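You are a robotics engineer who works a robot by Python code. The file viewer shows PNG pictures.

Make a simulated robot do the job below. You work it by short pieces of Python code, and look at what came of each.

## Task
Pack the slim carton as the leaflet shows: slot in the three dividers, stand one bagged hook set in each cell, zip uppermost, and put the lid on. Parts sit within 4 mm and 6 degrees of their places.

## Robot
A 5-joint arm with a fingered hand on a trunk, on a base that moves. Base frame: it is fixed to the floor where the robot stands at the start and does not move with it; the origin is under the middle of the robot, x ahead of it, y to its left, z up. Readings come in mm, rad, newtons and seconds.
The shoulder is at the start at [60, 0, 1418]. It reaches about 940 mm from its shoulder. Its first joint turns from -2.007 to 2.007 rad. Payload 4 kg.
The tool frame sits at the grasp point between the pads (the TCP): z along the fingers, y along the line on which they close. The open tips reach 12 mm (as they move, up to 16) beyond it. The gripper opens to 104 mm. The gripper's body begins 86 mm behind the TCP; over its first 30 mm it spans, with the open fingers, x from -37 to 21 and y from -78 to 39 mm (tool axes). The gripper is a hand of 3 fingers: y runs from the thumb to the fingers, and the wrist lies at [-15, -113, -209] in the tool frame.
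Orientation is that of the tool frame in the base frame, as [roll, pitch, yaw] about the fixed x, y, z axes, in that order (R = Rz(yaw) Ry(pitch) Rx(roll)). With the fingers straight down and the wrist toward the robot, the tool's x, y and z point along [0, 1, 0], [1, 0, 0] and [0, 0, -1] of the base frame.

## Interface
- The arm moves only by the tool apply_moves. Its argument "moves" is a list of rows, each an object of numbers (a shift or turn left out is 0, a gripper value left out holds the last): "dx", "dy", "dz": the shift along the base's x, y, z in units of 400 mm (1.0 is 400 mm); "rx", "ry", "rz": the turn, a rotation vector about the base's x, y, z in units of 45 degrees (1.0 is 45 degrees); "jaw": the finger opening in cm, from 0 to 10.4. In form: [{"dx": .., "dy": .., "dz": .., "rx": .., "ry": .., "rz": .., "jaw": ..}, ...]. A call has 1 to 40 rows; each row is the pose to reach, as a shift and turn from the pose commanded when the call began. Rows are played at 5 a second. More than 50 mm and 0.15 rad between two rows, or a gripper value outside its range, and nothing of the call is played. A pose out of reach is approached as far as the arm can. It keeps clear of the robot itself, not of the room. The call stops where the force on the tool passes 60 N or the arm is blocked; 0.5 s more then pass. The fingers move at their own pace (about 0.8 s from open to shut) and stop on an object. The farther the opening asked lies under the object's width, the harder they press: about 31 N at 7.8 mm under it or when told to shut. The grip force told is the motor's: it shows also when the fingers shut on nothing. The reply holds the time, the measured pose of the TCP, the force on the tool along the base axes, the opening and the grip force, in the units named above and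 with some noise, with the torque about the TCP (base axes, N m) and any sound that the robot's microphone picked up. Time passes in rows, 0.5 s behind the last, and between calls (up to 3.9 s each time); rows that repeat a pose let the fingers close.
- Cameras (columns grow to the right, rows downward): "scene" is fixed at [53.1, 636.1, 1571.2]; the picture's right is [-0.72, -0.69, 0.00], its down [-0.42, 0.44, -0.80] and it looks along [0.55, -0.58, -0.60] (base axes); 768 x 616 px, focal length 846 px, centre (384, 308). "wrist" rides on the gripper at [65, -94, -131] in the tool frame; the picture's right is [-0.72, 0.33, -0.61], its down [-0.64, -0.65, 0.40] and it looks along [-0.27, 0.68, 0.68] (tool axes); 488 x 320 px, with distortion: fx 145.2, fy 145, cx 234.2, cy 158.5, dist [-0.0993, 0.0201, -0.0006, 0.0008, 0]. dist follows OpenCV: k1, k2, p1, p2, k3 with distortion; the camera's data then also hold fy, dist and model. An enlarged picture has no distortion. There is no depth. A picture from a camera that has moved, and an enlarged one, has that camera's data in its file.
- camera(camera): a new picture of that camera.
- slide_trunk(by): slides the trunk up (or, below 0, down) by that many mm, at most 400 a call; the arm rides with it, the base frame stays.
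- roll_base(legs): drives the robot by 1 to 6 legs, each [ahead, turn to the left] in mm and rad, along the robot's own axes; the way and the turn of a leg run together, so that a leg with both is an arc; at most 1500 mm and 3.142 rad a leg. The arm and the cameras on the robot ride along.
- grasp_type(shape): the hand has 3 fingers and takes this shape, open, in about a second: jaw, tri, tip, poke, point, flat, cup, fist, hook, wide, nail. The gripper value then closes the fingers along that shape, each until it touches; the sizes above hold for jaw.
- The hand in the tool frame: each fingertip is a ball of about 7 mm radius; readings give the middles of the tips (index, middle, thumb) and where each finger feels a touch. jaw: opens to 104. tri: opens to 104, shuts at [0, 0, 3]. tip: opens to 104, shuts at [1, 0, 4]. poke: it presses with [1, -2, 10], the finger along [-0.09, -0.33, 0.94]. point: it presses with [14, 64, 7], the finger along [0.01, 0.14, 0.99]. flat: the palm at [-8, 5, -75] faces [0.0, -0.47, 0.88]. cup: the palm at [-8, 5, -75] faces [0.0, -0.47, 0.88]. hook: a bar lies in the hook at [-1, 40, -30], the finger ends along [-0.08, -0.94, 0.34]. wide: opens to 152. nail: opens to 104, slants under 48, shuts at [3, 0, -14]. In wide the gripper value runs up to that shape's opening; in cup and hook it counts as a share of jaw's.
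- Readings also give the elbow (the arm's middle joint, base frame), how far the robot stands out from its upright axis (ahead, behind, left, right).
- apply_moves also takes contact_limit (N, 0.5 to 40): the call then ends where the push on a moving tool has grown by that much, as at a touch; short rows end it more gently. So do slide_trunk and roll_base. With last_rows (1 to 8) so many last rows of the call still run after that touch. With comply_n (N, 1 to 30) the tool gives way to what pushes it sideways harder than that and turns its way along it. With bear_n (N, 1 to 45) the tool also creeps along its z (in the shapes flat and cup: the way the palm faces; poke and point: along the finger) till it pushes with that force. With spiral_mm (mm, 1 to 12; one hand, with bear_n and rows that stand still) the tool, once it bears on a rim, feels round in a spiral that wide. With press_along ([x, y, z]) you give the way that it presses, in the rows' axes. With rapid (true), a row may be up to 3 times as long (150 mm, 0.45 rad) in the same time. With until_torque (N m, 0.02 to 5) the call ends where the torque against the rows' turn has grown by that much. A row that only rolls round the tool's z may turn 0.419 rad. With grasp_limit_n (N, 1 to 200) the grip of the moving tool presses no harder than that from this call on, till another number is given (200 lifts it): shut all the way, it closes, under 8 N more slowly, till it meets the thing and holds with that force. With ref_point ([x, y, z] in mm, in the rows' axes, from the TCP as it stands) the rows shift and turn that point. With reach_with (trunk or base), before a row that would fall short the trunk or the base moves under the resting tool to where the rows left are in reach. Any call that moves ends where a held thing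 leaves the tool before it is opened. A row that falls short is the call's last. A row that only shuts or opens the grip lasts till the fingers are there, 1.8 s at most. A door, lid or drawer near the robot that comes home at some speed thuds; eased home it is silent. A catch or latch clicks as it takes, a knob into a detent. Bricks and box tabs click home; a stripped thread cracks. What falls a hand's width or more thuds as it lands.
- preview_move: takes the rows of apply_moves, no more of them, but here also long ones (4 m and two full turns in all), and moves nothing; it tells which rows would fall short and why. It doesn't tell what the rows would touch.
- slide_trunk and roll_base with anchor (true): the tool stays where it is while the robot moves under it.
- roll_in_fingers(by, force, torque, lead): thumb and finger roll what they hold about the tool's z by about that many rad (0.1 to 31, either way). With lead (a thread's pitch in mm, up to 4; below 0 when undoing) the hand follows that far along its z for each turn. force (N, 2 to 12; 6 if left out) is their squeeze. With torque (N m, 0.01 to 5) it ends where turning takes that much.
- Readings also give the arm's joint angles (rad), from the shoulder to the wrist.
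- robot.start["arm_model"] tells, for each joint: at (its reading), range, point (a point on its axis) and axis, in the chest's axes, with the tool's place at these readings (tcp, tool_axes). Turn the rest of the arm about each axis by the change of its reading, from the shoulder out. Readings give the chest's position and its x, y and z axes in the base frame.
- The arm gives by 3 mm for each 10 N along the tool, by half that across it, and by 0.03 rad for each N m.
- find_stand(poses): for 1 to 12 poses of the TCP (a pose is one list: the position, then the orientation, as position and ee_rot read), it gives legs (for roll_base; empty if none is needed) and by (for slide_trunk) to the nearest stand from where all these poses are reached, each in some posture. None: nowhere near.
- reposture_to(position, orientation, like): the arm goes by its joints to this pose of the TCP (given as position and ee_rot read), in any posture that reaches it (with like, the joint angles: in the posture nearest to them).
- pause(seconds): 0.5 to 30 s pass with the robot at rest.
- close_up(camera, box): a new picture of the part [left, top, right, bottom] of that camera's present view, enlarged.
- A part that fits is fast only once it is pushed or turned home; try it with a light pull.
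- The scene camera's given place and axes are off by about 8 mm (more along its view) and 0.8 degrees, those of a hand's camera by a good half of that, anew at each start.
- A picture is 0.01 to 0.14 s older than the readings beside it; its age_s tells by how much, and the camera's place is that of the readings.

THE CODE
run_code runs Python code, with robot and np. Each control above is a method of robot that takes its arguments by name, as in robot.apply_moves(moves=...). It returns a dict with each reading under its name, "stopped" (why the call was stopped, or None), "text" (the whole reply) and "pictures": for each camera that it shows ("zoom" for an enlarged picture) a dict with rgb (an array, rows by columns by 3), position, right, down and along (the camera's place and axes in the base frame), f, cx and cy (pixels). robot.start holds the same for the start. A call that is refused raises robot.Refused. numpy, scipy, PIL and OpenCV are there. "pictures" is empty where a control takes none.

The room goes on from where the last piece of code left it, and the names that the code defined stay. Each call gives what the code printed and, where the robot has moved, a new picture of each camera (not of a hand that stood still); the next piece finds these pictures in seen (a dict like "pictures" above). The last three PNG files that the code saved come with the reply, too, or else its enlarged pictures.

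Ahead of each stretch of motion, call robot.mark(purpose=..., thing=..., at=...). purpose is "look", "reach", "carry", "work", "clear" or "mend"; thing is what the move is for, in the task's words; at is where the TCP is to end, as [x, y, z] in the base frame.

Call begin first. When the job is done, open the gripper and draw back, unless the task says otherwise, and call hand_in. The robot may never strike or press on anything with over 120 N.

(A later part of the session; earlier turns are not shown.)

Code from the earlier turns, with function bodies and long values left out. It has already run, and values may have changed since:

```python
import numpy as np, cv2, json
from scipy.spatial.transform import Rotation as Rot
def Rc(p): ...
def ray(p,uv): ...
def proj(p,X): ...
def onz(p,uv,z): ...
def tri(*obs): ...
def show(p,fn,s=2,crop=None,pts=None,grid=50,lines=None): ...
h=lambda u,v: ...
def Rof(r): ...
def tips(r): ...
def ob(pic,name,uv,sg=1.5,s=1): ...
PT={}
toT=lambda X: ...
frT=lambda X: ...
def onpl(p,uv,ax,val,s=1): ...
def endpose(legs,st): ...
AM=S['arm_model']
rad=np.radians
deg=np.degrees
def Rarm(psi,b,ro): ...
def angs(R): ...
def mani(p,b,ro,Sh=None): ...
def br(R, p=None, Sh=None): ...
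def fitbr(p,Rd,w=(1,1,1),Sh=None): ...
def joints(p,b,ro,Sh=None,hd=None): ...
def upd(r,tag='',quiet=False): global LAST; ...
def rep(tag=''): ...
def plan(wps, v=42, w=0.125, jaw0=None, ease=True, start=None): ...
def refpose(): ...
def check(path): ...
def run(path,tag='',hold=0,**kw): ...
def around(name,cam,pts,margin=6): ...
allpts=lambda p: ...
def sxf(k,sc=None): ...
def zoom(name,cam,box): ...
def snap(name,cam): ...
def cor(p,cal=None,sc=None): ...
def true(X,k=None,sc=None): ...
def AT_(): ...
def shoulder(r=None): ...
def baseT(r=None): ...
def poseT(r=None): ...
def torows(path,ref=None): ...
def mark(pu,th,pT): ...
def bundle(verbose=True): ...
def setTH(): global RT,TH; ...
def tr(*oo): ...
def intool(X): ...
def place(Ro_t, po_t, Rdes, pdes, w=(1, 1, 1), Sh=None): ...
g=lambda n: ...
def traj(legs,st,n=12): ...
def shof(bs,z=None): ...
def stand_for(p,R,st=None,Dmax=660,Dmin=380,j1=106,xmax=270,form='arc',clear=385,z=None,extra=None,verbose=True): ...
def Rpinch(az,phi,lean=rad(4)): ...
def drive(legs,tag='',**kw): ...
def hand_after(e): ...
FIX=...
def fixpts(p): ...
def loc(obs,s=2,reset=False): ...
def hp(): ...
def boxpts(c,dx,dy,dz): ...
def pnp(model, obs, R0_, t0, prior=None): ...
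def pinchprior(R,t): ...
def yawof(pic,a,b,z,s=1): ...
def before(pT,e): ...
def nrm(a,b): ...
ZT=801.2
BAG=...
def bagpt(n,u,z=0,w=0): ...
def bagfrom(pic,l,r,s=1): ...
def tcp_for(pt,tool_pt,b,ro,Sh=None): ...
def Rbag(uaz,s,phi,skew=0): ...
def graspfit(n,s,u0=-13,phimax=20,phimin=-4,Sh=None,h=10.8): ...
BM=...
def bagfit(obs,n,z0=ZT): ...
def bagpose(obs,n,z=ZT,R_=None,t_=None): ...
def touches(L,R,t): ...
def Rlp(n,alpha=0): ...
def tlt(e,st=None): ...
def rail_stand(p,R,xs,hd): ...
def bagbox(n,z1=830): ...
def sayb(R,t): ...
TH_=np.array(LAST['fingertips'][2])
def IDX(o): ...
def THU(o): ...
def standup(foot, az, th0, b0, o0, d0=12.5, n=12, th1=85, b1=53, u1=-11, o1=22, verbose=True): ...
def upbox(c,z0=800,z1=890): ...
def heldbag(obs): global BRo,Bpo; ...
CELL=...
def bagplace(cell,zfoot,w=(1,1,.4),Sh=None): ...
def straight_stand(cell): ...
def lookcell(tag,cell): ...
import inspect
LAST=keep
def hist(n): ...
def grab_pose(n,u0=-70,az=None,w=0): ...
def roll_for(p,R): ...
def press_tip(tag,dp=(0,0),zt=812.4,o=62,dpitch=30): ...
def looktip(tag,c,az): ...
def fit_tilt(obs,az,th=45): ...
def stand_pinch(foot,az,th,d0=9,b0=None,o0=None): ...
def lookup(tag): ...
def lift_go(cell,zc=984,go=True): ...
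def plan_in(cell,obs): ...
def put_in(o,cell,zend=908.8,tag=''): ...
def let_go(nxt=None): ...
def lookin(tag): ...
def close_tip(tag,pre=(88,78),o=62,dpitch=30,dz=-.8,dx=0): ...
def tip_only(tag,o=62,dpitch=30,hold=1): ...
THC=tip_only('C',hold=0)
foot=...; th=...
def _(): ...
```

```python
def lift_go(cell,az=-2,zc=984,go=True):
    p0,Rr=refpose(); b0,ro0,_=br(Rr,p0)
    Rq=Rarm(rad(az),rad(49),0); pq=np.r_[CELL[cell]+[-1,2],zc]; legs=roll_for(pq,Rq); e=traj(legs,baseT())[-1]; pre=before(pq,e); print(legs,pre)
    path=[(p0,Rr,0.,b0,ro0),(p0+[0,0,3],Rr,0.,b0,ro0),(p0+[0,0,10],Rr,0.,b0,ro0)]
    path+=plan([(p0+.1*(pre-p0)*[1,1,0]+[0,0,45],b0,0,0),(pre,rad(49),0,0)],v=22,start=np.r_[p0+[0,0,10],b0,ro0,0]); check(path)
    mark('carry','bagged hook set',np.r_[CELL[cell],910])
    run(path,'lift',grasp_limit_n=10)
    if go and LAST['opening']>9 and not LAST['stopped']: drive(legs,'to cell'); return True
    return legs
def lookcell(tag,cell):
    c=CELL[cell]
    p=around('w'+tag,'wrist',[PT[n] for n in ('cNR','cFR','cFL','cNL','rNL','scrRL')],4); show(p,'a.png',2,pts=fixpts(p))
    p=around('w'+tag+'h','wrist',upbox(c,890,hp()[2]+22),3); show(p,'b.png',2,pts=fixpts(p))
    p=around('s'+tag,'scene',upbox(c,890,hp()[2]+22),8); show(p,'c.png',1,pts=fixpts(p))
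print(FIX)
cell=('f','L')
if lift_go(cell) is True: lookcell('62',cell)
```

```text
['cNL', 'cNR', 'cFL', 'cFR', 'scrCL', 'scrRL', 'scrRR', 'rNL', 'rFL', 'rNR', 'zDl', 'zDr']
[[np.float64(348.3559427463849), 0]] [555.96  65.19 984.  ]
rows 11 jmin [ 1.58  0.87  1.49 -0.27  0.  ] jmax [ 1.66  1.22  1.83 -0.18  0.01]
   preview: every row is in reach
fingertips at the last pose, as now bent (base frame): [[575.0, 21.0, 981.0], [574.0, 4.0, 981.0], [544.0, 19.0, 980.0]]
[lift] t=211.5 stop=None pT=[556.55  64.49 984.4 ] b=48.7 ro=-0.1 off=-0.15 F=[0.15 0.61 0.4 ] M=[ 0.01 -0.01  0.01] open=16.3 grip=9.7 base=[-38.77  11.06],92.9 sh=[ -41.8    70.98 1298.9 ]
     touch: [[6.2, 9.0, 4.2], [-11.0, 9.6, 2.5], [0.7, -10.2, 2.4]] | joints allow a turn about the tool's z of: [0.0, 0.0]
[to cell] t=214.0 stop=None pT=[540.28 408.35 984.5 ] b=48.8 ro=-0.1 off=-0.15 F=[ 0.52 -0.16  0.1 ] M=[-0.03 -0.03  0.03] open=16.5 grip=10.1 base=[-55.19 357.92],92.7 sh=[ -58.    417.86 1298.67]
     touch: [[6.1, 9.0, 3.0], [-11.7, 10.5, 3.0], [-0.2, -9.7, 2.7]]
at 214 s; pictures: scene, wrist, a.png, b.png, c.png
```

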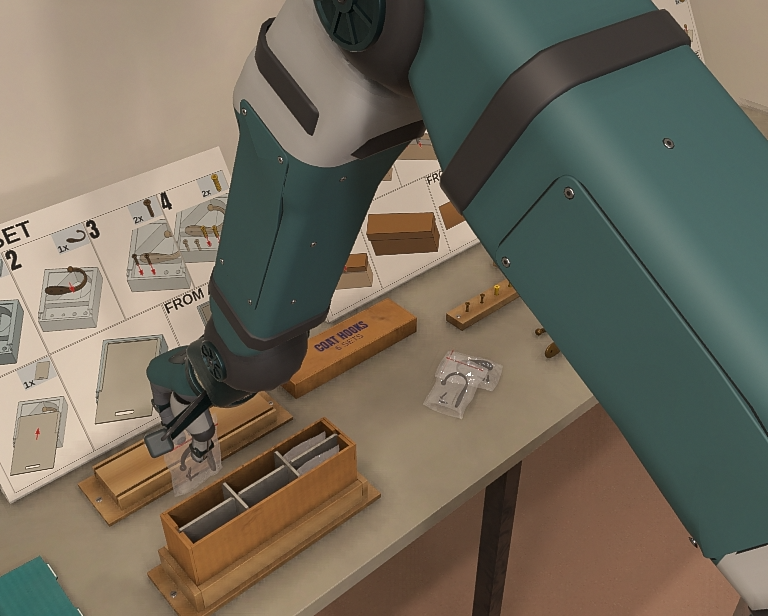

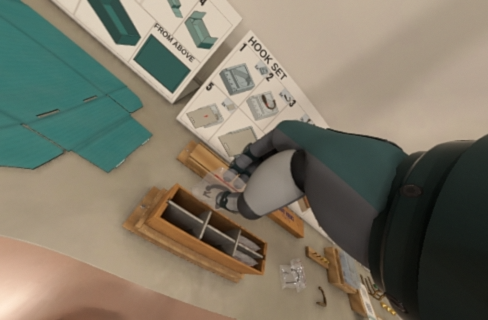

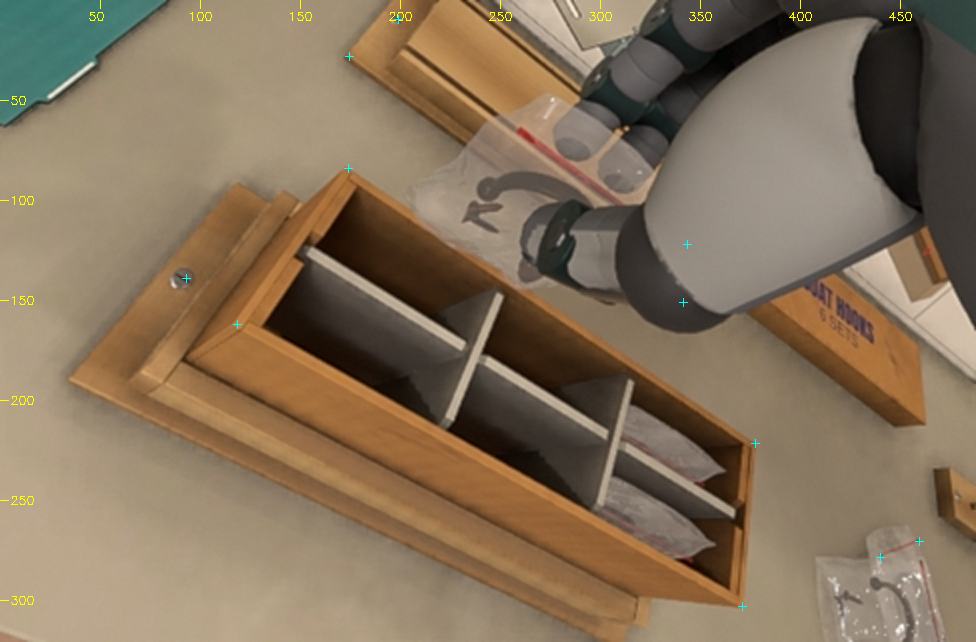

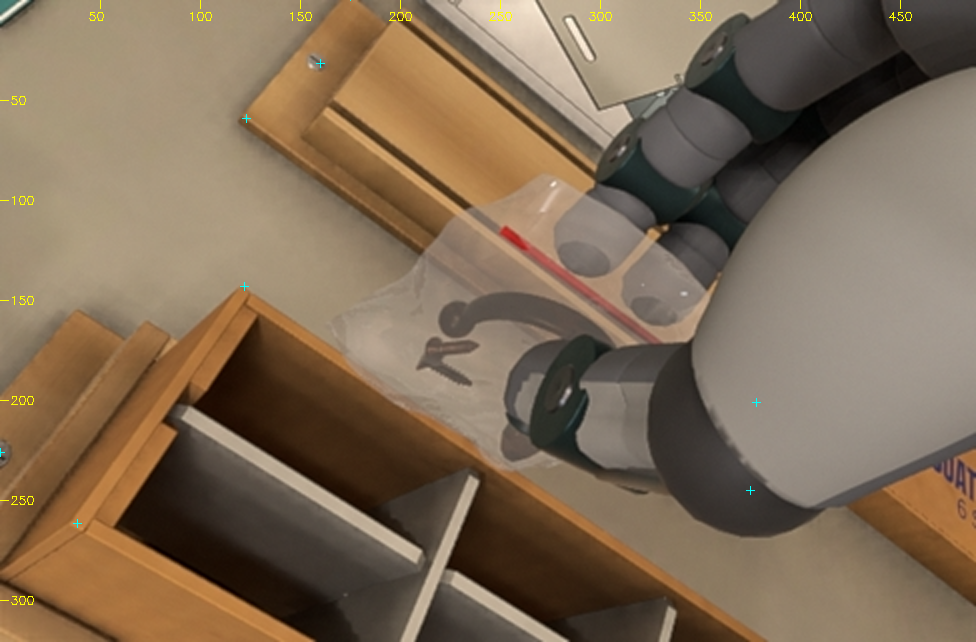

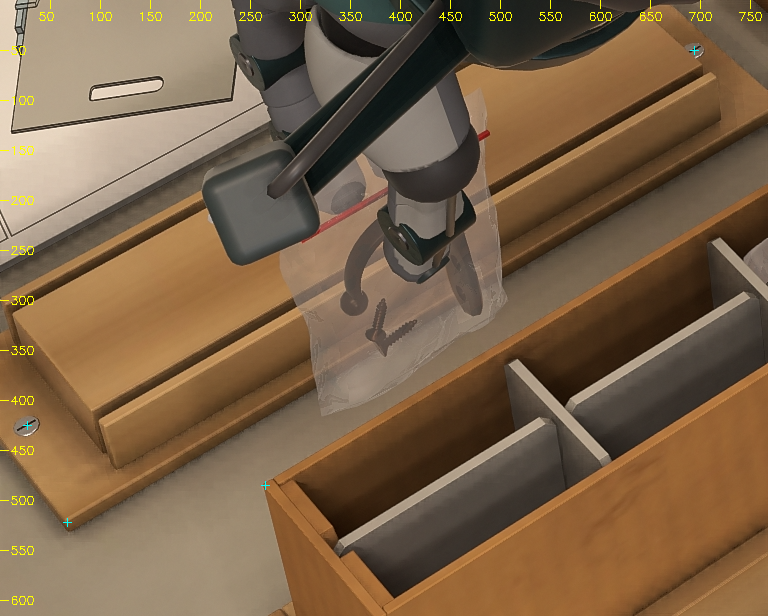

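```python
loc({'w62':dict(cFL=(345,169),cNL=(238,330),cFR=(756,441),cNR=(741,605),scrCL=(180,279),rNL=(346,57)),'w62h':dict(cFL=(238,286),cNL=(82,530),scrRL=(315,62),rNL=(240,120))})
o=plan_in(cell,{'w62h':(2,dict(zl=(502,230),ball=(456,319),bl=(329,325),t1=(479,346),t2=(473,384),tl=(548,174))),'s62':(1,dict(zr=(489,133),ball=(354,302),bl=(320,416),t1=(383,298),t2=(417,320),br=(508,301),tr=(483,90)))})
```

```text
loc cost 11.8 tcp moved by [0.78 0.42 0.  ] dyaw -0.44 +- 0.16 [('cFL', [0.3, 0.3]), ('cNL', [-0.9, -0.6]), ('cFR', [-0.9, -0.1]), ('cNR', [0.5, -0.5]), ('scrCL', [1.7, 0.6]), ('rNL', [-0.1, -0.3]), ('cFL', [0.8, 1.0]), ('cNL', [-1.7, -0.1]), ('scrRL', [-0.1, 0.1]), ('rNL', [0.5, -0.4])]
pnp cost 56.0 t [552.05 403.93 986.77] +- [0.91 0.43 1.05] rot [-1.31 -1.65  0.44] +- [0.24 0.33 0.42] [('zl', [-0.2, 0.7]), ('ball', [0.6, 0.3]), ('bl', [0.4, -1.3]), ('t1', [-0.5, 0.1]), ('t2', [-0.5, 0.2]), ('tl', [1.4, -0.5]), ('ball', [0.3, 0.5]), ('bl', [-0.5, -0.4]), ('t1', [0.3, 1.2]), ('t2', [0.1, 0.9]), ('br', [0.2, -0.8]), ('tr', [-2.4, -1.5])]
  tips in bag axes [[-4.1, 10.6, -2.8], [-4.6, -6.3, -3.6], [-6.0, 5.7, 26.1]]
zmid 11.5 foot now [543.44 402.18 913.51] cell [539.37 411.1 ] -> tcp [539.12 416.17 974.15] b 50.5 ro 1.7 err [-0.07  0.   -0.35] now [541.06 408.77 984.5 ]
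at 214 s; pictures: none, as the robot has not moved
```

```python
def put_in(o,cell,zend=910.5,tag=''):
    p,b,ro,_=o; pf=np.r_[p[:2],zend]
    mark('carry','bagged hook set',pf)
    run(plan([(p+[0,0,1],b,ro,0)],v=6,ease=False),'over'+tag)
    path=plan([(p-[0,0,18],b,ro,0),(pf,b,ro,0)],v=7,ease=False)
    run(path,'in'+tag,contact_limit=4)
    return hp()[2]<zend+3.5
ok=put_in(o,cell,910); print(ok)
def _():
    q=around('s63','scene',upbox(CELL[cell],880,935),14); show(q,'b.png',1,pts=fixpts(q))
    q=around('w63','wrist',upbox(CELL[cell],880,935),8); show(q,'a.png',2,pts=fixpts(q))
    q=around('s63f','scene',np.r_[bagbox('D',830),frT(np.array([[500,50,800],[565,72,800]]))],4); show(q,'c.png',1.5,pts=fixpts(q))
_()
```

```text
[over] t=215.1 stop=None pT=[539.65 415.38 975.7 ] b=50.6 ro=1.4 off=0.20 F=[-0.75  0.54  0.2 ] M=[ 0.02 -0.02  0.02] open=16.5 grip=10.3 base=[-55.44 363.68],92.2 sh=[ -57.79  423.64 1299.21]
     touch: [[5.5, 8.8, 2.9], [-10.3, 10.1, 3.5], [0.5, -9.7, 2.9]] | joints allow a turn about the tool's z of: [0.0, 0.0]
[in] t=218.2 stop=None pT=[538.94 418.04 909.2 ] b=50.7 ro=2.0 off=0.03 F=[ 0.54 -0.46  0.1 ] M=[-0.    0.02  0.  ] open=16.5 grip=10.1 base=[-55.44 363.68],92.2 sh=[ -57.79  423.64 1299.2 ]
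     touch: [[5.6, 9.4, 3.5], [-10.7, 9.5, 3.0], [0.8, -9.9, 2.9]] | joints allow a turn about the tool's z of: [0.0, 0.0]
True
at 218 s; pictures: scene, wrist, b.png, a.png, c.png
```

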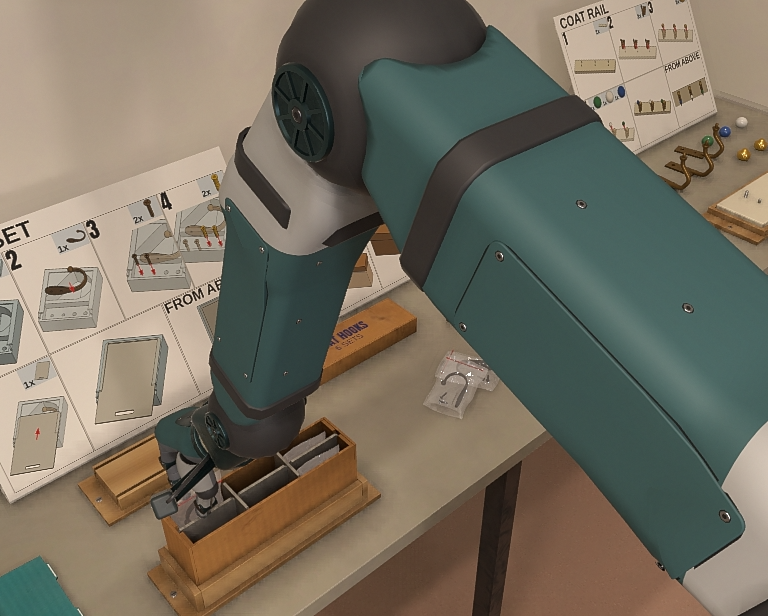

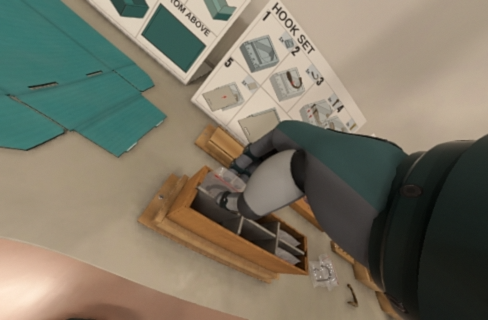

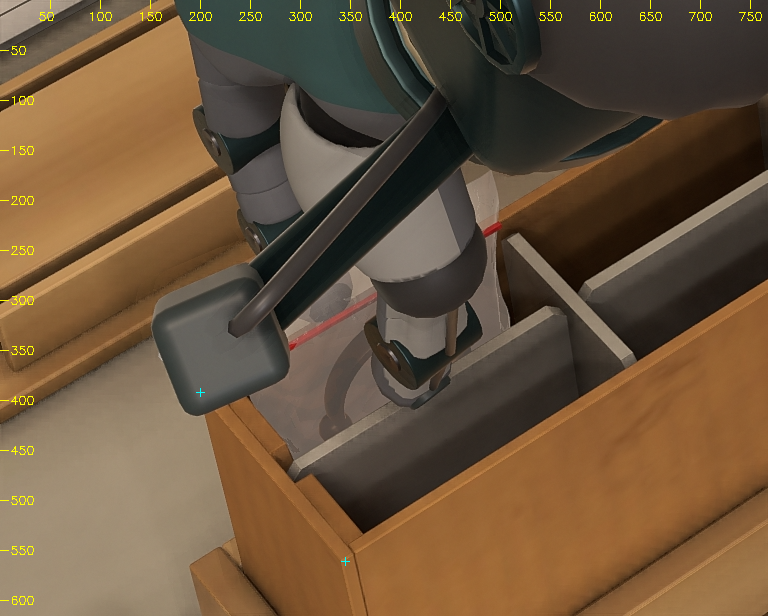

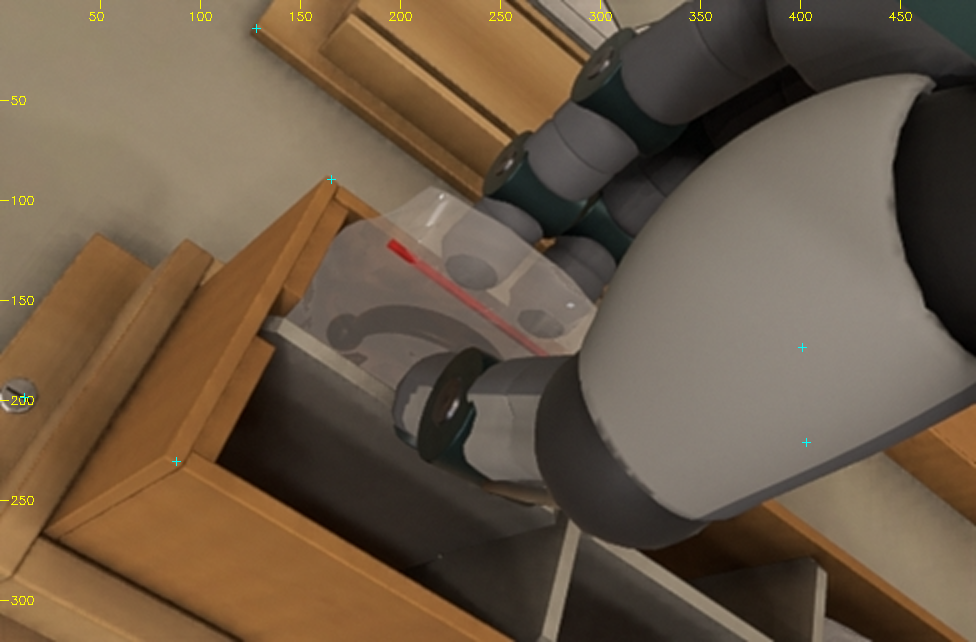

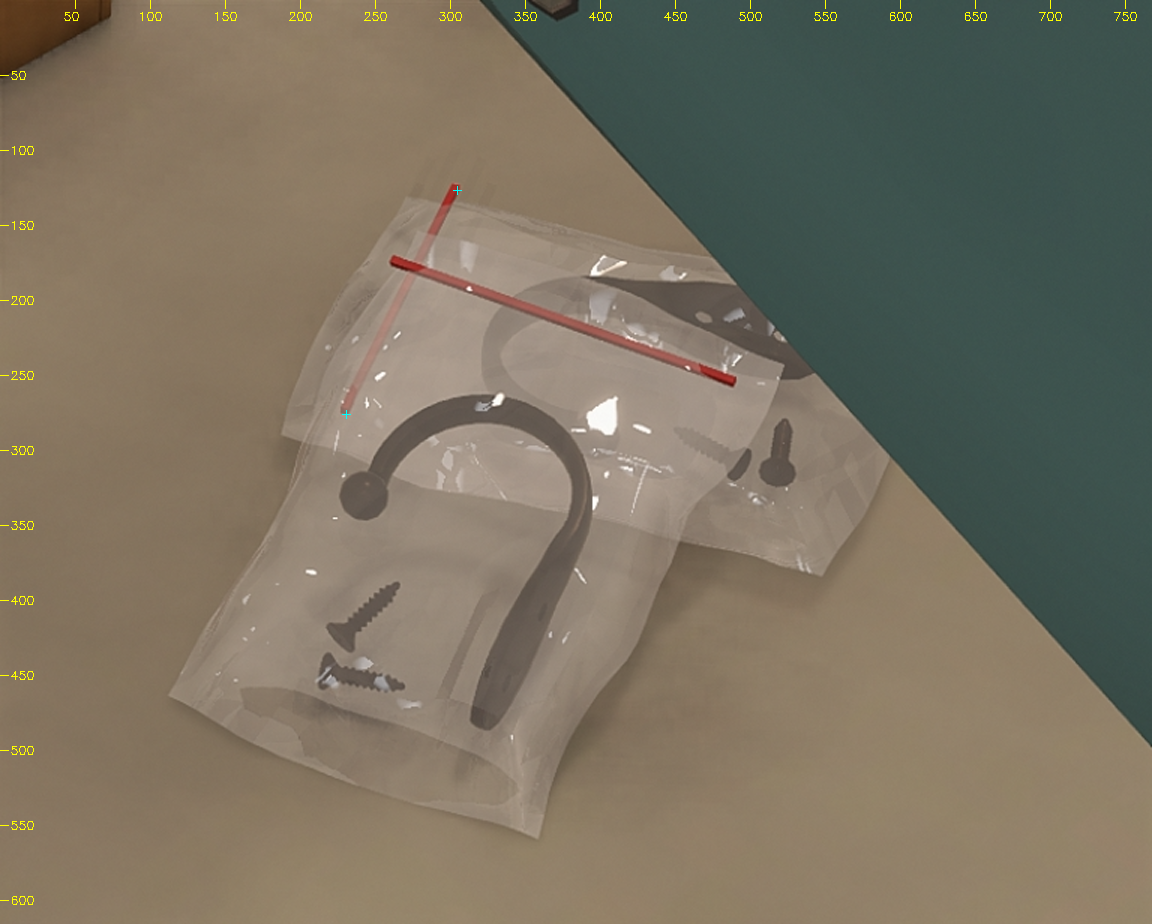

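```python
Ri=Rot.from_euler('ZY',[rad(-71),-rad(18)]).as_matrix()
RF,tF=pnp(BM,{'s63f':(1.5,dict(zl=(391,260),zr=(735,382),ball=(364,496),bl=(169,695),br=(539,838),t1=(399,583),t2=(404,686),tr=(784,364))),
 'w50f':(2,dict(zl=(554,253),zr=(591,589),ball=(420,299),bl=(264,203),br=(268,562),t1=(378,347),t2=(325,388),tr=(604,597))),
 'w51f':(2,dict(zl=(609,156),zr=(580,444),ball=(461,190),br=(245,409),t1=(413,231),tl=(637,157),tr=(606,459),bl=(319,102)))},Ri,np.array([559,-5,815.]))
print(deg(Rot.from_matrix(RF).as_euler('ZYX')))
for k in ('zl','zr','bl','br','tl','tr'): print(k,(RF@np.array(BM[k])+tF).round(1))
for k,(a,b_,c) in dict(zl=((391,260),(554,253),(609,156)),zr=((735,382),(591,589),(580,444)),tr=((784,364),(604,597),(606,459)),br=((539,838),(268,562),(245,409)),bl=((169,695),(264,203),(319,102))).items():
    print(k,tr(('s63f',a,1.5),('w50f',b_,2),('w51f',c,2)))
def inD(x):
    c,a=BAG['D']; a=rad(a); d=x[:2]-c; return np.array([d@[np.cos(a),np.sin(a)],d@[-np.sin(a),np.cos(a)],x[2]-ZT]).round(1)
for u in (-10,0,10,18,25): print(u,inD(RF@np.array([u,0,3.4])+tF))
```

```text
pnp cost 201.4 t [559.49  -4.67 824.08] +- [0.13 0.19 0.25] rot [-2.84 -1.9   1.13] +- [0.24 0.43 0.25] [('ball', [-0.0, 0.7]), ('bl', [-0.3, 0.7]), ('br', [0.8, 1.2]), ('zl', [1.0, -1.4]), ('zr', [1.2, -1.5]), ('ball', [0.8, -0.5]), ('bl', [0.4, -2.2]), ('br', [0.7, -0.3]), ('t1', [1.6, -1.4]), ('t2', [0.9, -1.0]), ('tr', [0.3, -5.0]), ('zl', [-0.5, 1.3]), ('zr', [-0.8, 2.4]), ('ball', [-0.9, 1.9]), ('br', [-1.7, 3.7]), ('t1', [-0.8, 1.4]), ('tl', [0.2, 3.0]), ('bl', [0.0, 1.2])]
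[-70.17 -21.31   0.9 ]
zl [583.2   8.7 835.8]
zr [532.5  -9.9 835. ]
bl [564.3  69.6 801.6]
br [509.4  49.9 800.6]
tl [587.3  -3.7 831.5]
tr [534.2 -22.  830.2]
zl (array([583.36,   8.41, 835.5 ]), [0.4, 1.2, 0.9])
zr (array([532.89, -10.1 , 834.65]), [0.4, 1.3, 1.0])
tr (array([533.29, -20.95, 831.21]), [0.6, 1.4, 1.0])
br (array([510.37,  50.12, 800.83]), [0.5, 1.4, 1.1])
bl (array([563.88,  70.23, 802.59]), [0.6, 1.0, 1.0])
-10 [-28.5  28.   22.4]
0 [-29.8  18.8  26. ]
10 [-31.    9.5  29.7]
18 [-32.1   2.1  32.6]
25 [-33.   -4.3  35.1]
at 218 s; pictures: none, as the robot has not moved
```

```python
FF=RF@np.array([-72,0,3.4])+tF; print(FF)
def _():
    az=rad(-64); R=Rarm(az,rad(43),0); e=np.array([np.cos(az),np.sin(az),0]); p=np.r_[FF[:2],812]-7*e-R@THU(86); print(p,p+R@IDX(86))
    out=[]
    for form,ex in (('arc',None),('turn+arc',lambda T:[.25-abs(T[2]-rad(28))]),('2arc',lambda T:[.25-abs(T[2]-rad(28))])):
        legs,en=stand_for(p,R,form=form,xmax=285,Dmin=430,extra=ex)
        if legs is None: continue
        pre=before(np.r_[p[:2],935],en); T=traj(legs,baseT())
        print('  pre',pre,'hand path',[hand_after(t)[:2].round().tolist() for t in T[::max(1,len(T)//6)]],'shoulder',shof(en))
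        for b in (43,25): print('  joints',joints(p+[0,0,20*(b==25)],rad(b),0,shof(en),en[2]))
        out.append((legs,en))
    return p,R,out
pF,RFh,optsF=_()
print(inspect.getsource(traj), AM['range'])
```

```text
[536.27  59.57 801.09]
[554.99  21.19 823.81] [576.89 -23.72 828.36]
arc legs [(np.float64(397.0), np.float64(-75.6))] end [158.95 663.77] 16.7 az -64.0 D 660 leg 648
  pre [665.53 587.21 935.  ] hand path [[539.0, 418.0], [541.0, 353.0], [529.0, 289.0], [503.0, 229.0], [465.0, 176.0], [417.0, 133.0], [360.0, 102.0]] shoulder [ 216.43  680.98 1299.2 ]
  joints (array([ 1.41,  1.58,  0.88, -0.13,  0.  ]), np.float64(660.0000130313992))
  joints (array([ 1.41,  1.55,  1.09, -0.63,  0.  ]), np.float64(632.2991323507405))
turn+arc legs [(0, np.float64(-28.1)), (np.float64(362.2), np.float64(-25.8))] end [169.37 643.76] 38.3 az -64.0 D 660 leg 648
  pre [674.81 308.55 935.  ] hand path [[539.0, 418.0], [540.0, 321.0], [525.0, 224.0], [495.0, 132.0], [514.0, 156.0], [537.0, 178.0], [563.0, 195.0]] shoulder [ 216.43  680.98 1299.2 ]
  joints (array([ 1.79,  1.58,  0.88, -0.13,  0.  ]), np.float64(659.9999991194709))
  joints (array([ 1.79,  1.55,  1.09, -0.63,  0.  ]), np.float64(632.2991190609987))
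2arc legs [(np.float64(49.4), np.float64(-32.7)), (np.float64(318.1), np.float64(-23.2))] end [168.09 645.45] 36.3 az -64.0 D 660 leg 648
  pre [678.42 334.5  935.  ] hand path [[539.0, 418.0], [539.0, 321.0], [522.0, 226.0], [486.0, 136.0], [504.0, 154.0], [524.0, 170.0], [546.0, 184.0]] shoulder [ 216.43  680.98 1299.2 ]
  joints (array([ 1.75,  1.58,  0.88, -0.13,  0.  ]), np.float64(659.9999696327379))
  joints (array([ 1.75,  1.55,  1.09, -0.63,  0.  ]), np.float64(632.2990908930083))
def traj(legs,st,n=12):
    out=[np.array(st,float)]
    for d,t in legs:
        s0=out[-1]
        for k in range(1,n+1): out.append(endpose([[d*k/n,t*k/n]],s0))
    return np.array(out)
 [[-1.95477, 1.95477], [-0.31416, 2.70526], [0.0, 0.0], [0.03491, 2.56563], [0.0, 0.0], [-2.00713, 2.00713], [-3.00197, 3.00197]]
at 218 s; pictures: none, as the robot has not moved
```

```python
def _():
    legs,en=stand_for(pF,RFh,form='turn+arc',xmax=285,Dmin=430,Dmax=632,extra=lambda T:[.15-abs(T[2]-rad(32))])
    pre=before(np.r_[pF[:2],935],en); print(pre)
    b=baseT(); T=traj(legs,b); rel=Rot.from_euler('z',-b[2]).apply(pre-np.r_[b[:2],0])
    print([(Rot.from_euler('z',t[2]).apply(rel)[:2]+t[:2]).round().tolist() for t in T[::3]])
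    p0=hp()
    let_go([(p0+[12,-4,28],rad(49),0,50),(pre,rad(43),0,86)])
    lookin('64')
    return legs
legsF=_()
```

```text
turn+arc legs [(0, np.float64(-31.7)), (np.float64(350.9), np.float64(-26.5))] end [180.44 619.25] 34.0 az -64.0 D 632 leg 648
[650.22 366.91 935.  ]
[[650.0, 367.0], [644.0, 270.0], [624.0, 174.0], [592.0, 82.0], [547.0, -4.0], [548.0, 2.0], [549.0, 9.0], [552.0, 15.0], [555.0, 21.0]]
[let go] t=221.0 stop=None pT=[650.59 366.24 934.5 ] b=42.9 ro=-0.2 off=0.15 F=[-0.56 -0.45  0.4 ] M=[-0.02  0.04 -0.02] open=85.2 grip=0.0 base=[-55.34 363.69],92.2 sh=[ -57.69  423.65 1299.2 ]
     joints allow a turn about the tool's z of: [0.0, 0.0]
at 221 s; pictures: scene, wrist, a.png, b.png
```

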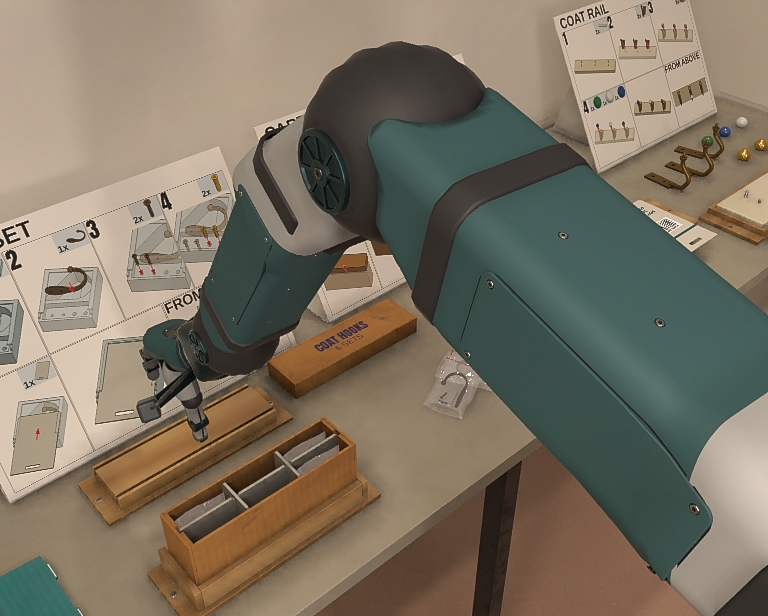

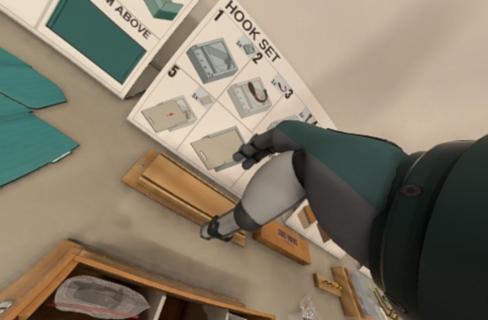

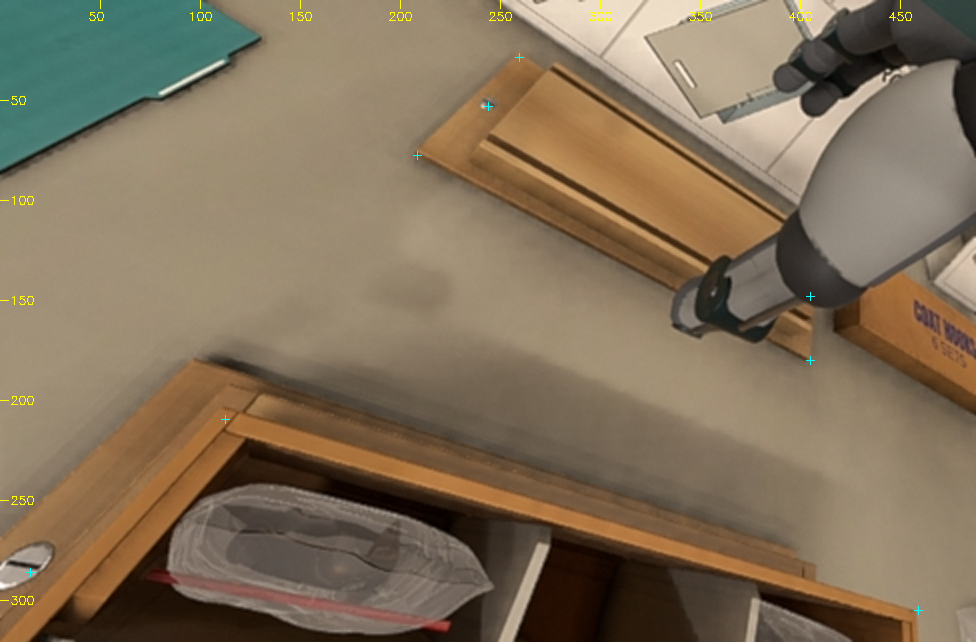

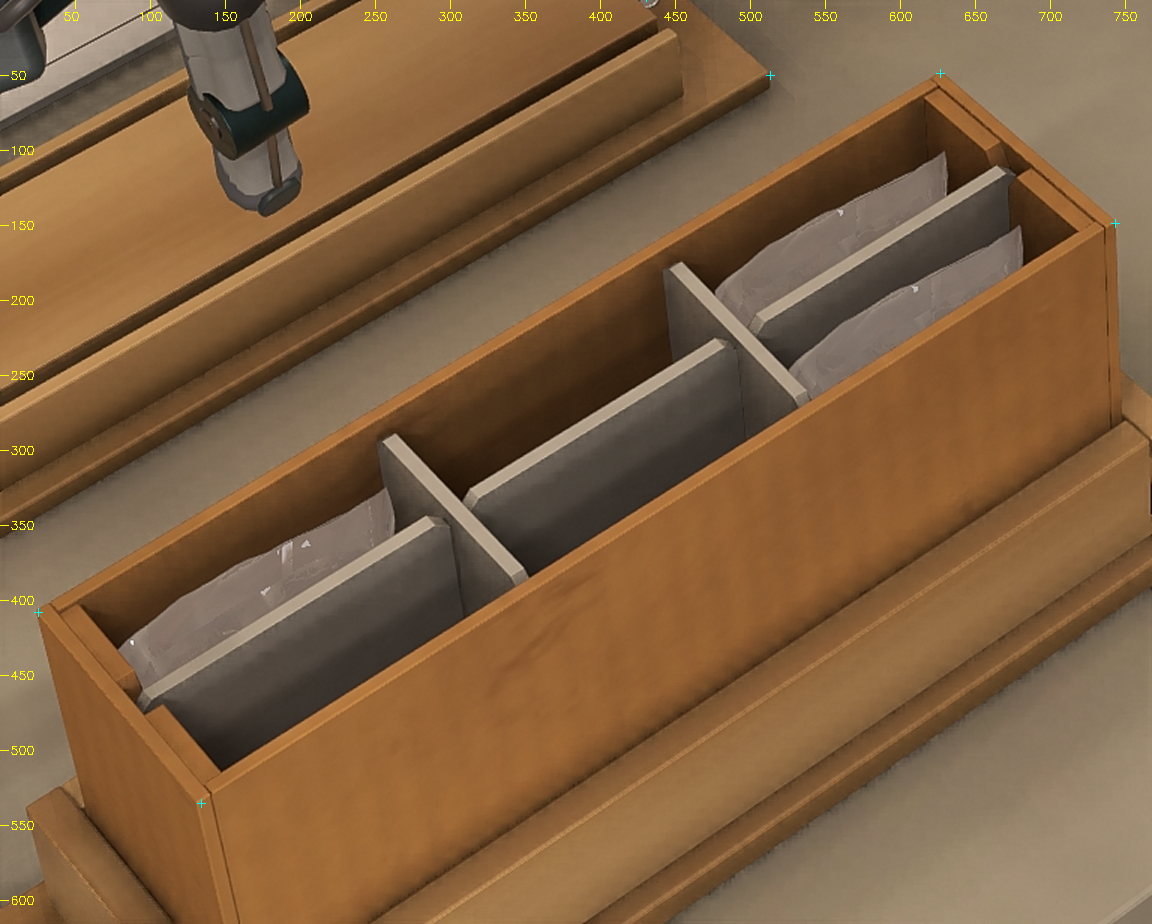

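```python
def _():
    mark('reach','bagged hook set',pF)
    drive(legsF,'stand F')
    Fp=frT(np.array([RF@np.array(BM[k])+tF for k in ('zl','zr','bl','br')]))
    q=snap('w65f','wrist'); show(q,'c.png',2,pts=np.r_[fixpts(q),proj(cor(q),Fp)])
    q=around('w65','wrist',np.r_[Fp,[PT['rNR'],PT['scrRR'],PT['zDr']]],12); show(q,'a.png',2,pts=np.r_[fixpts(q),proj(cor(q),Fp)])
_()
```

```text
[stand F] t=224.9 stop=None pT=[547.66  10.59 935.3 ] b=42.8 ro=-0.2 off=0.01 F=[-0.36 -0.43  0.6 ] M=[-0.    0.01  0.  ] open=85.1 grip=0.0 base=[181.94 611.84],33.3 sh=[ 232.06  644.82 1298.55]
at 225 s; pictures: scene, wrist, c.png, a.png
```

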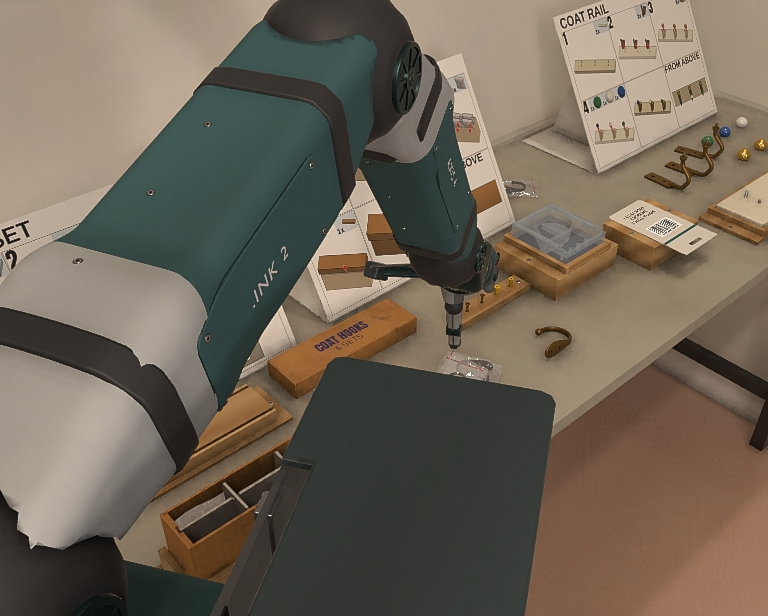

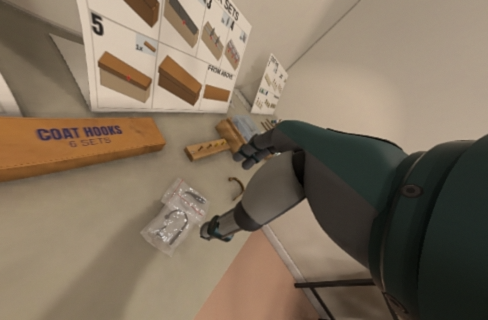

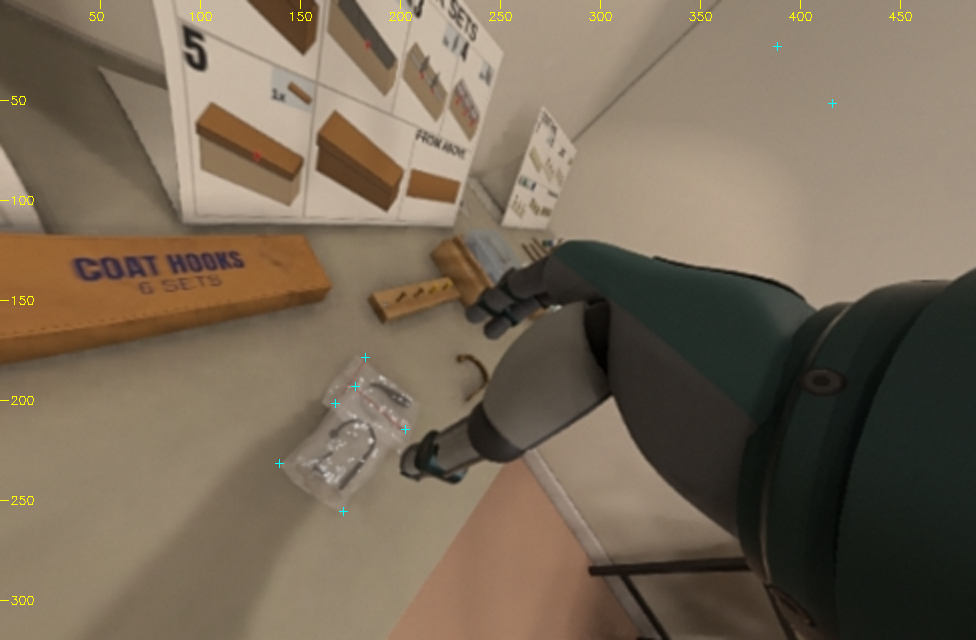

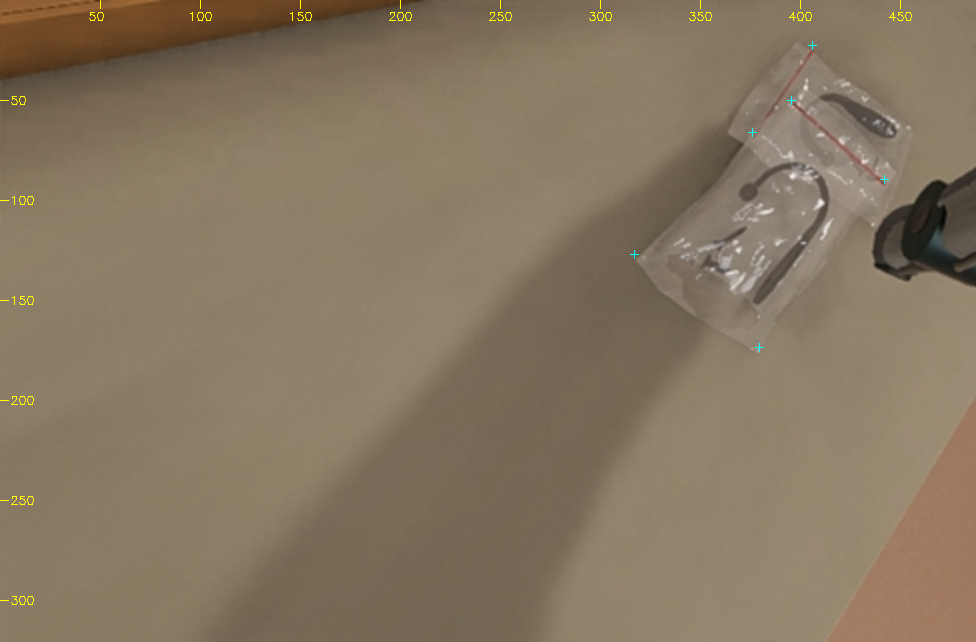

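```python
for k,n in (('zl','zFl'),('zr','zFr'),('bl','bFl'),('br','bFr')): PT[n]=frT(RF@np.array(BM[k])+tF)
loc({'w65':dict(zFl=(792,104),zFr=(882,182),bFl=(636,258),bFr=(757,350),zDr=(812,50))})
def Fgoal(o=84):
    ef=RF[:,0]*[1,1,0]; ef/=np.linalg.norm(ef); nf=np.array([-ef[1],ef[0],0]); b=rad(43)
    p=tcp_for(np.r_[FF[:2],811.8]-7*ef-2*nf,THU(o),b,0); R,psi=mani(p,b,0)
    print('goal',p,'az',deg(psi),'idx in F',((p+R@IDX(o)-tF)@RF).round(1),'in D',inD(p+R@IDX(o)))
    return p,b
def _():
    p,b=Fgoal()
    path=plan([(np.r_[p[:2],885],b,0,85),(p+[0,0,16],b,0,85)],v=32); check(path)
    mark('reach','bagged hook set',p)
    run(path,'above F')
    Fp=np.array([PT[n] for n in ('zFl','zFr','bFl','bFr','zDr','zDl')])
    q=around('w66','wrist',Fp,12); show(q,'a.png',2,pts=np.r_[proj(cor(q),true(tips(LAST))),proj(cor(q),Fp)])
    q=around('s66','scene',Fp,22); show(q,'b.png',1,pts=np.r_[proj(cor(q),true(tips(LAST))),proj(cor(q),Fp)])
_()
```

```text
loc cost 3.6 tcp moved by [ 1.86 -0.17  0.  ] dyaw 0.38 +- 0.36 [('zFl', [-0.1, -0.4]), ('zFr', [1.0, 0.4]), ('bFl', [-1.0, -0.1]), ('bFr', [0.7, 0.5]), ('zDr', [0.2, -1.2])]
goal [553.62  21.81 823.44] az -63.6798031482751 idx in F [21.6  8.9 -4.6] in D [-24.   -5.3  26.6]
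rows 5 jmin [ 1.7   1.21  1.2  -0.29 -0.  ] jmax [ 1.71  1.42  1.35 -0.24  0.  ]
   preview: every row is in reach
fingertips at the last pose, as now bent (base frame): [[580.0, -70.0, 844.0], [564.0, -76.0, 844.0], [538.0, 20.0, 827.0]]
[above F] t=226.1 stop=None pT=[552.33  22.29 838.2 ] b=42.8 ro=-0.2 off=0.03 F=[ 0.28 -0.88 -0.1 ] M=[ 0.   -0.01 -0.02] open=85.1 grip=0.1 base=[179.86 611.45],33.7 sh=[ 229.76  644.76 1298.51]
     joints allow a turn about the tool's z of: [0.0, 0.0]
at 226 s; pictures: scene, wrist, a.png, b.png
```

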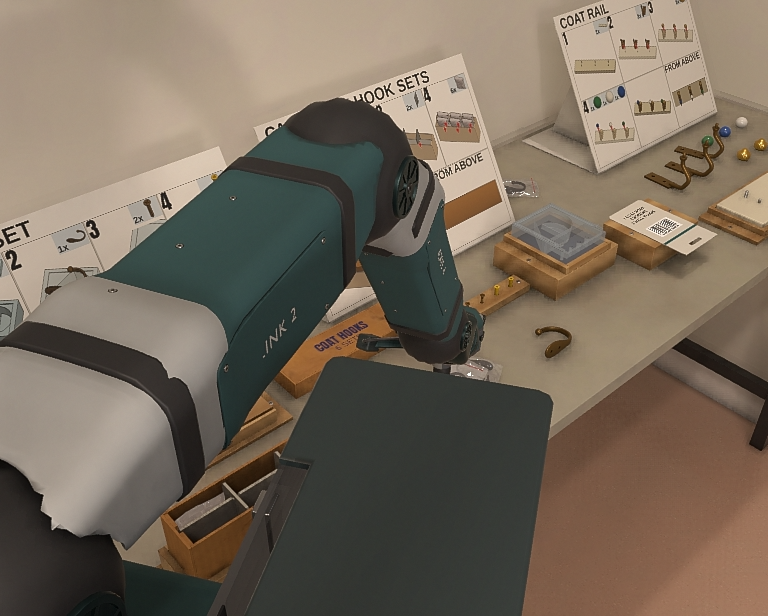

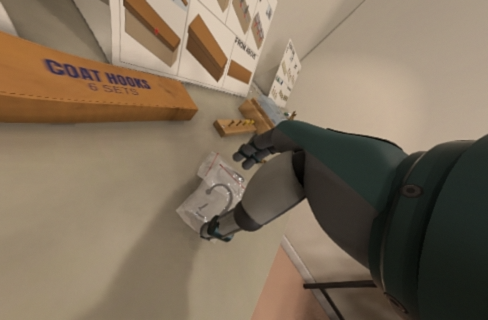

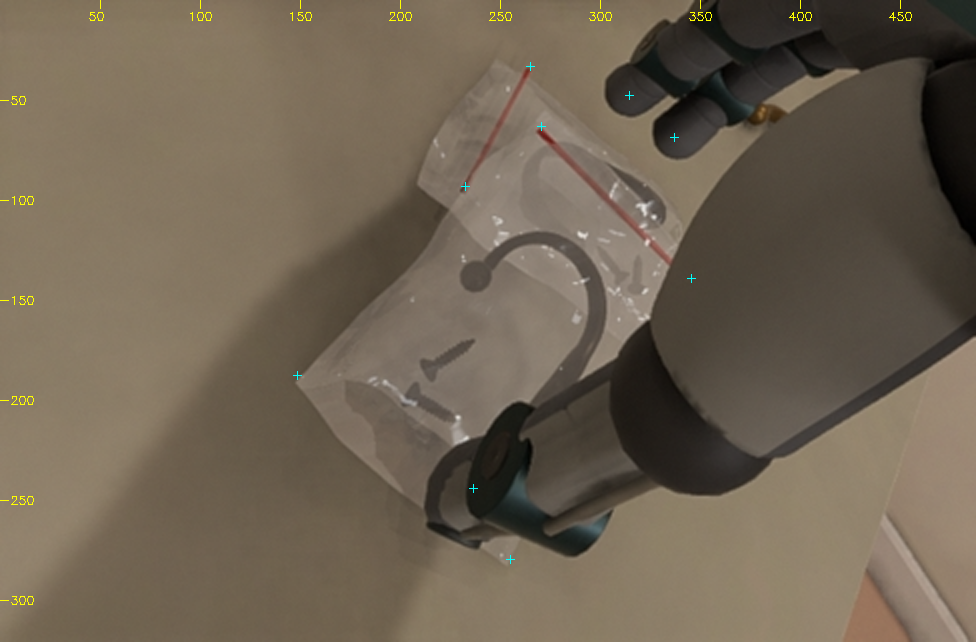

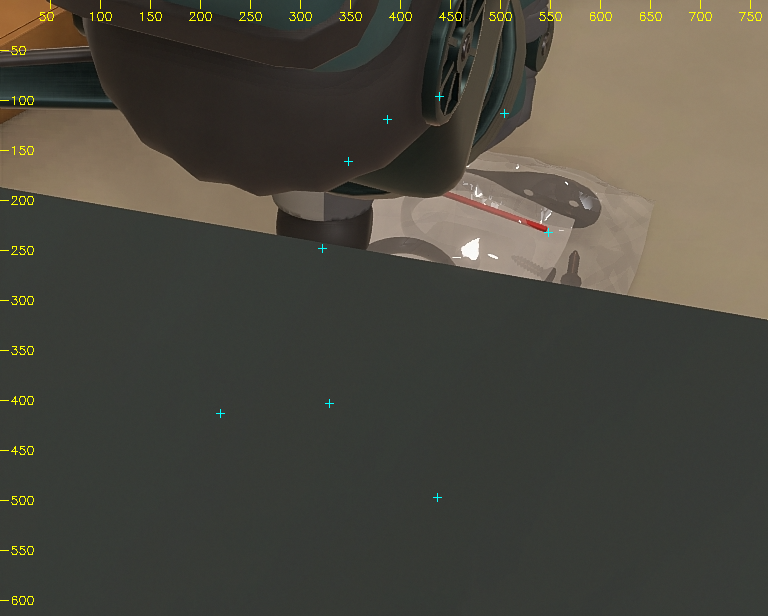

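```python
import re
def touches():
    l=[x for x in LAST['text'].split('\n') if x.startswith('touch')]
    return eval(l[0].split(':',1)[1].replace('-,','None,').replace('-]','None]')) if l else [None]*3
def _():
    ef=RF[:,0]*[1,1,0]; ef/=np.linalg.norm(ef); nf=np.array([-ef[1],ef[0],0]); b=rad(41.3)
    p=tcp_for(np.r_[FF[:2],812]-8*ef-4*nf,THU(85),b,0); R=mani(p,b,0)[0]; print(((p+R@IDX(85)-tF)@RF).round(1),inD(p+R@IDX(85)))
    mark('reach','bagged hook set',p)
    run(plan([(p,b,0,85)],v=5,ease=False),'down F',contact_limit=2.5)
    if LAST['stopped'] and hp()[2]>p[2]+3: return
    p0,Rr=refpose(); b0,ro0,_=br(Rr,p0)
    mark('work','bagged hook set',p0)
    run([(p0,Rr,62.,b0,ro0)],'close F',grasp_limit_n=3); t=touches(); print(t,tips(LAST))
    if any(x is not None and x[2]<4.5 for x in t[:2]): return tip_only('F',dpitch=deg(b0)-25,hold=0)
THC=_()
def _():
    Fp=frT(np.array([FF+[x,y,z] for x in (-35,55) for y in (15,-75) for z in (0,70)]))
    q=around('w67','wrist',Fp,2); show(q,'a.png',2)
_()
```

```text
[22.4  6.6 -1.3] [-26.2  -4.4  29.9]
[down F] t=227.2 stop=None pT=[551.67  22.94 826.2 ] b=41.6 ro=0.2 off=0.05 F=[ 0.46 -0.66 -0.2 ] M=[-0.02 -0.   -0.04] open=85.1 grip=0.1 base=[179.85 611.55],33.7 sh=[ 229.75  644.87 1298.6 ]
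     joints allow a turn about the tool's z of: [0.0, 0.0]
[close F] t=228.6 stop=None pT=[551.77  22.95 826.  ] b=41.7 ro=0.2 off=0.05 F=[0.48 0.24 0.5 ] M=[ 0.06  0.02 -0.01] open=67.3 grip=3.3 base=[179.84 611.65],33.7 sh=[ 229.75  644.96 1298.5 ]
     mean force: [-0.15, 0.08, 0.06] | touch: [[7.0, 38.2, -2.3], [-10.6, 37.1, -1.9], [-1.0, -35.9, 6.3]] | joints allow a turn about the tool's z of: [0.0, 0.0]
[[7.0, 38.2, -2.3], [-10.6, 37.1, -1.9], [-1.0, -35.9, 6.3]] [[573.68 -62.18 830.65]
 [557.2  -65.33 829.9 ]
 [539.06  11.43 815.21]]
thumb [531.62  63.63 814.36]
[tip F] t=230.7 stop=None pT=[551.76  25.46 837.2 ] b=25.0 ro=0.2 off=-0.00 F=[-0.03  0.4   0.8 ] M=[0.07 0.01 0.01] open=57.9 grip=1.4 base=[179.84 611.65],33.7 sh=[ 229.75  644.96 1298.5 ]
     touch: [[7.0, 37.0, -10.9], -, [0.4, -31.4, 7.4]] | joints allow a turn about the tool's z of: [0.0, 0.0]
at 231 s; pictures: scene, wrist, a.png
```

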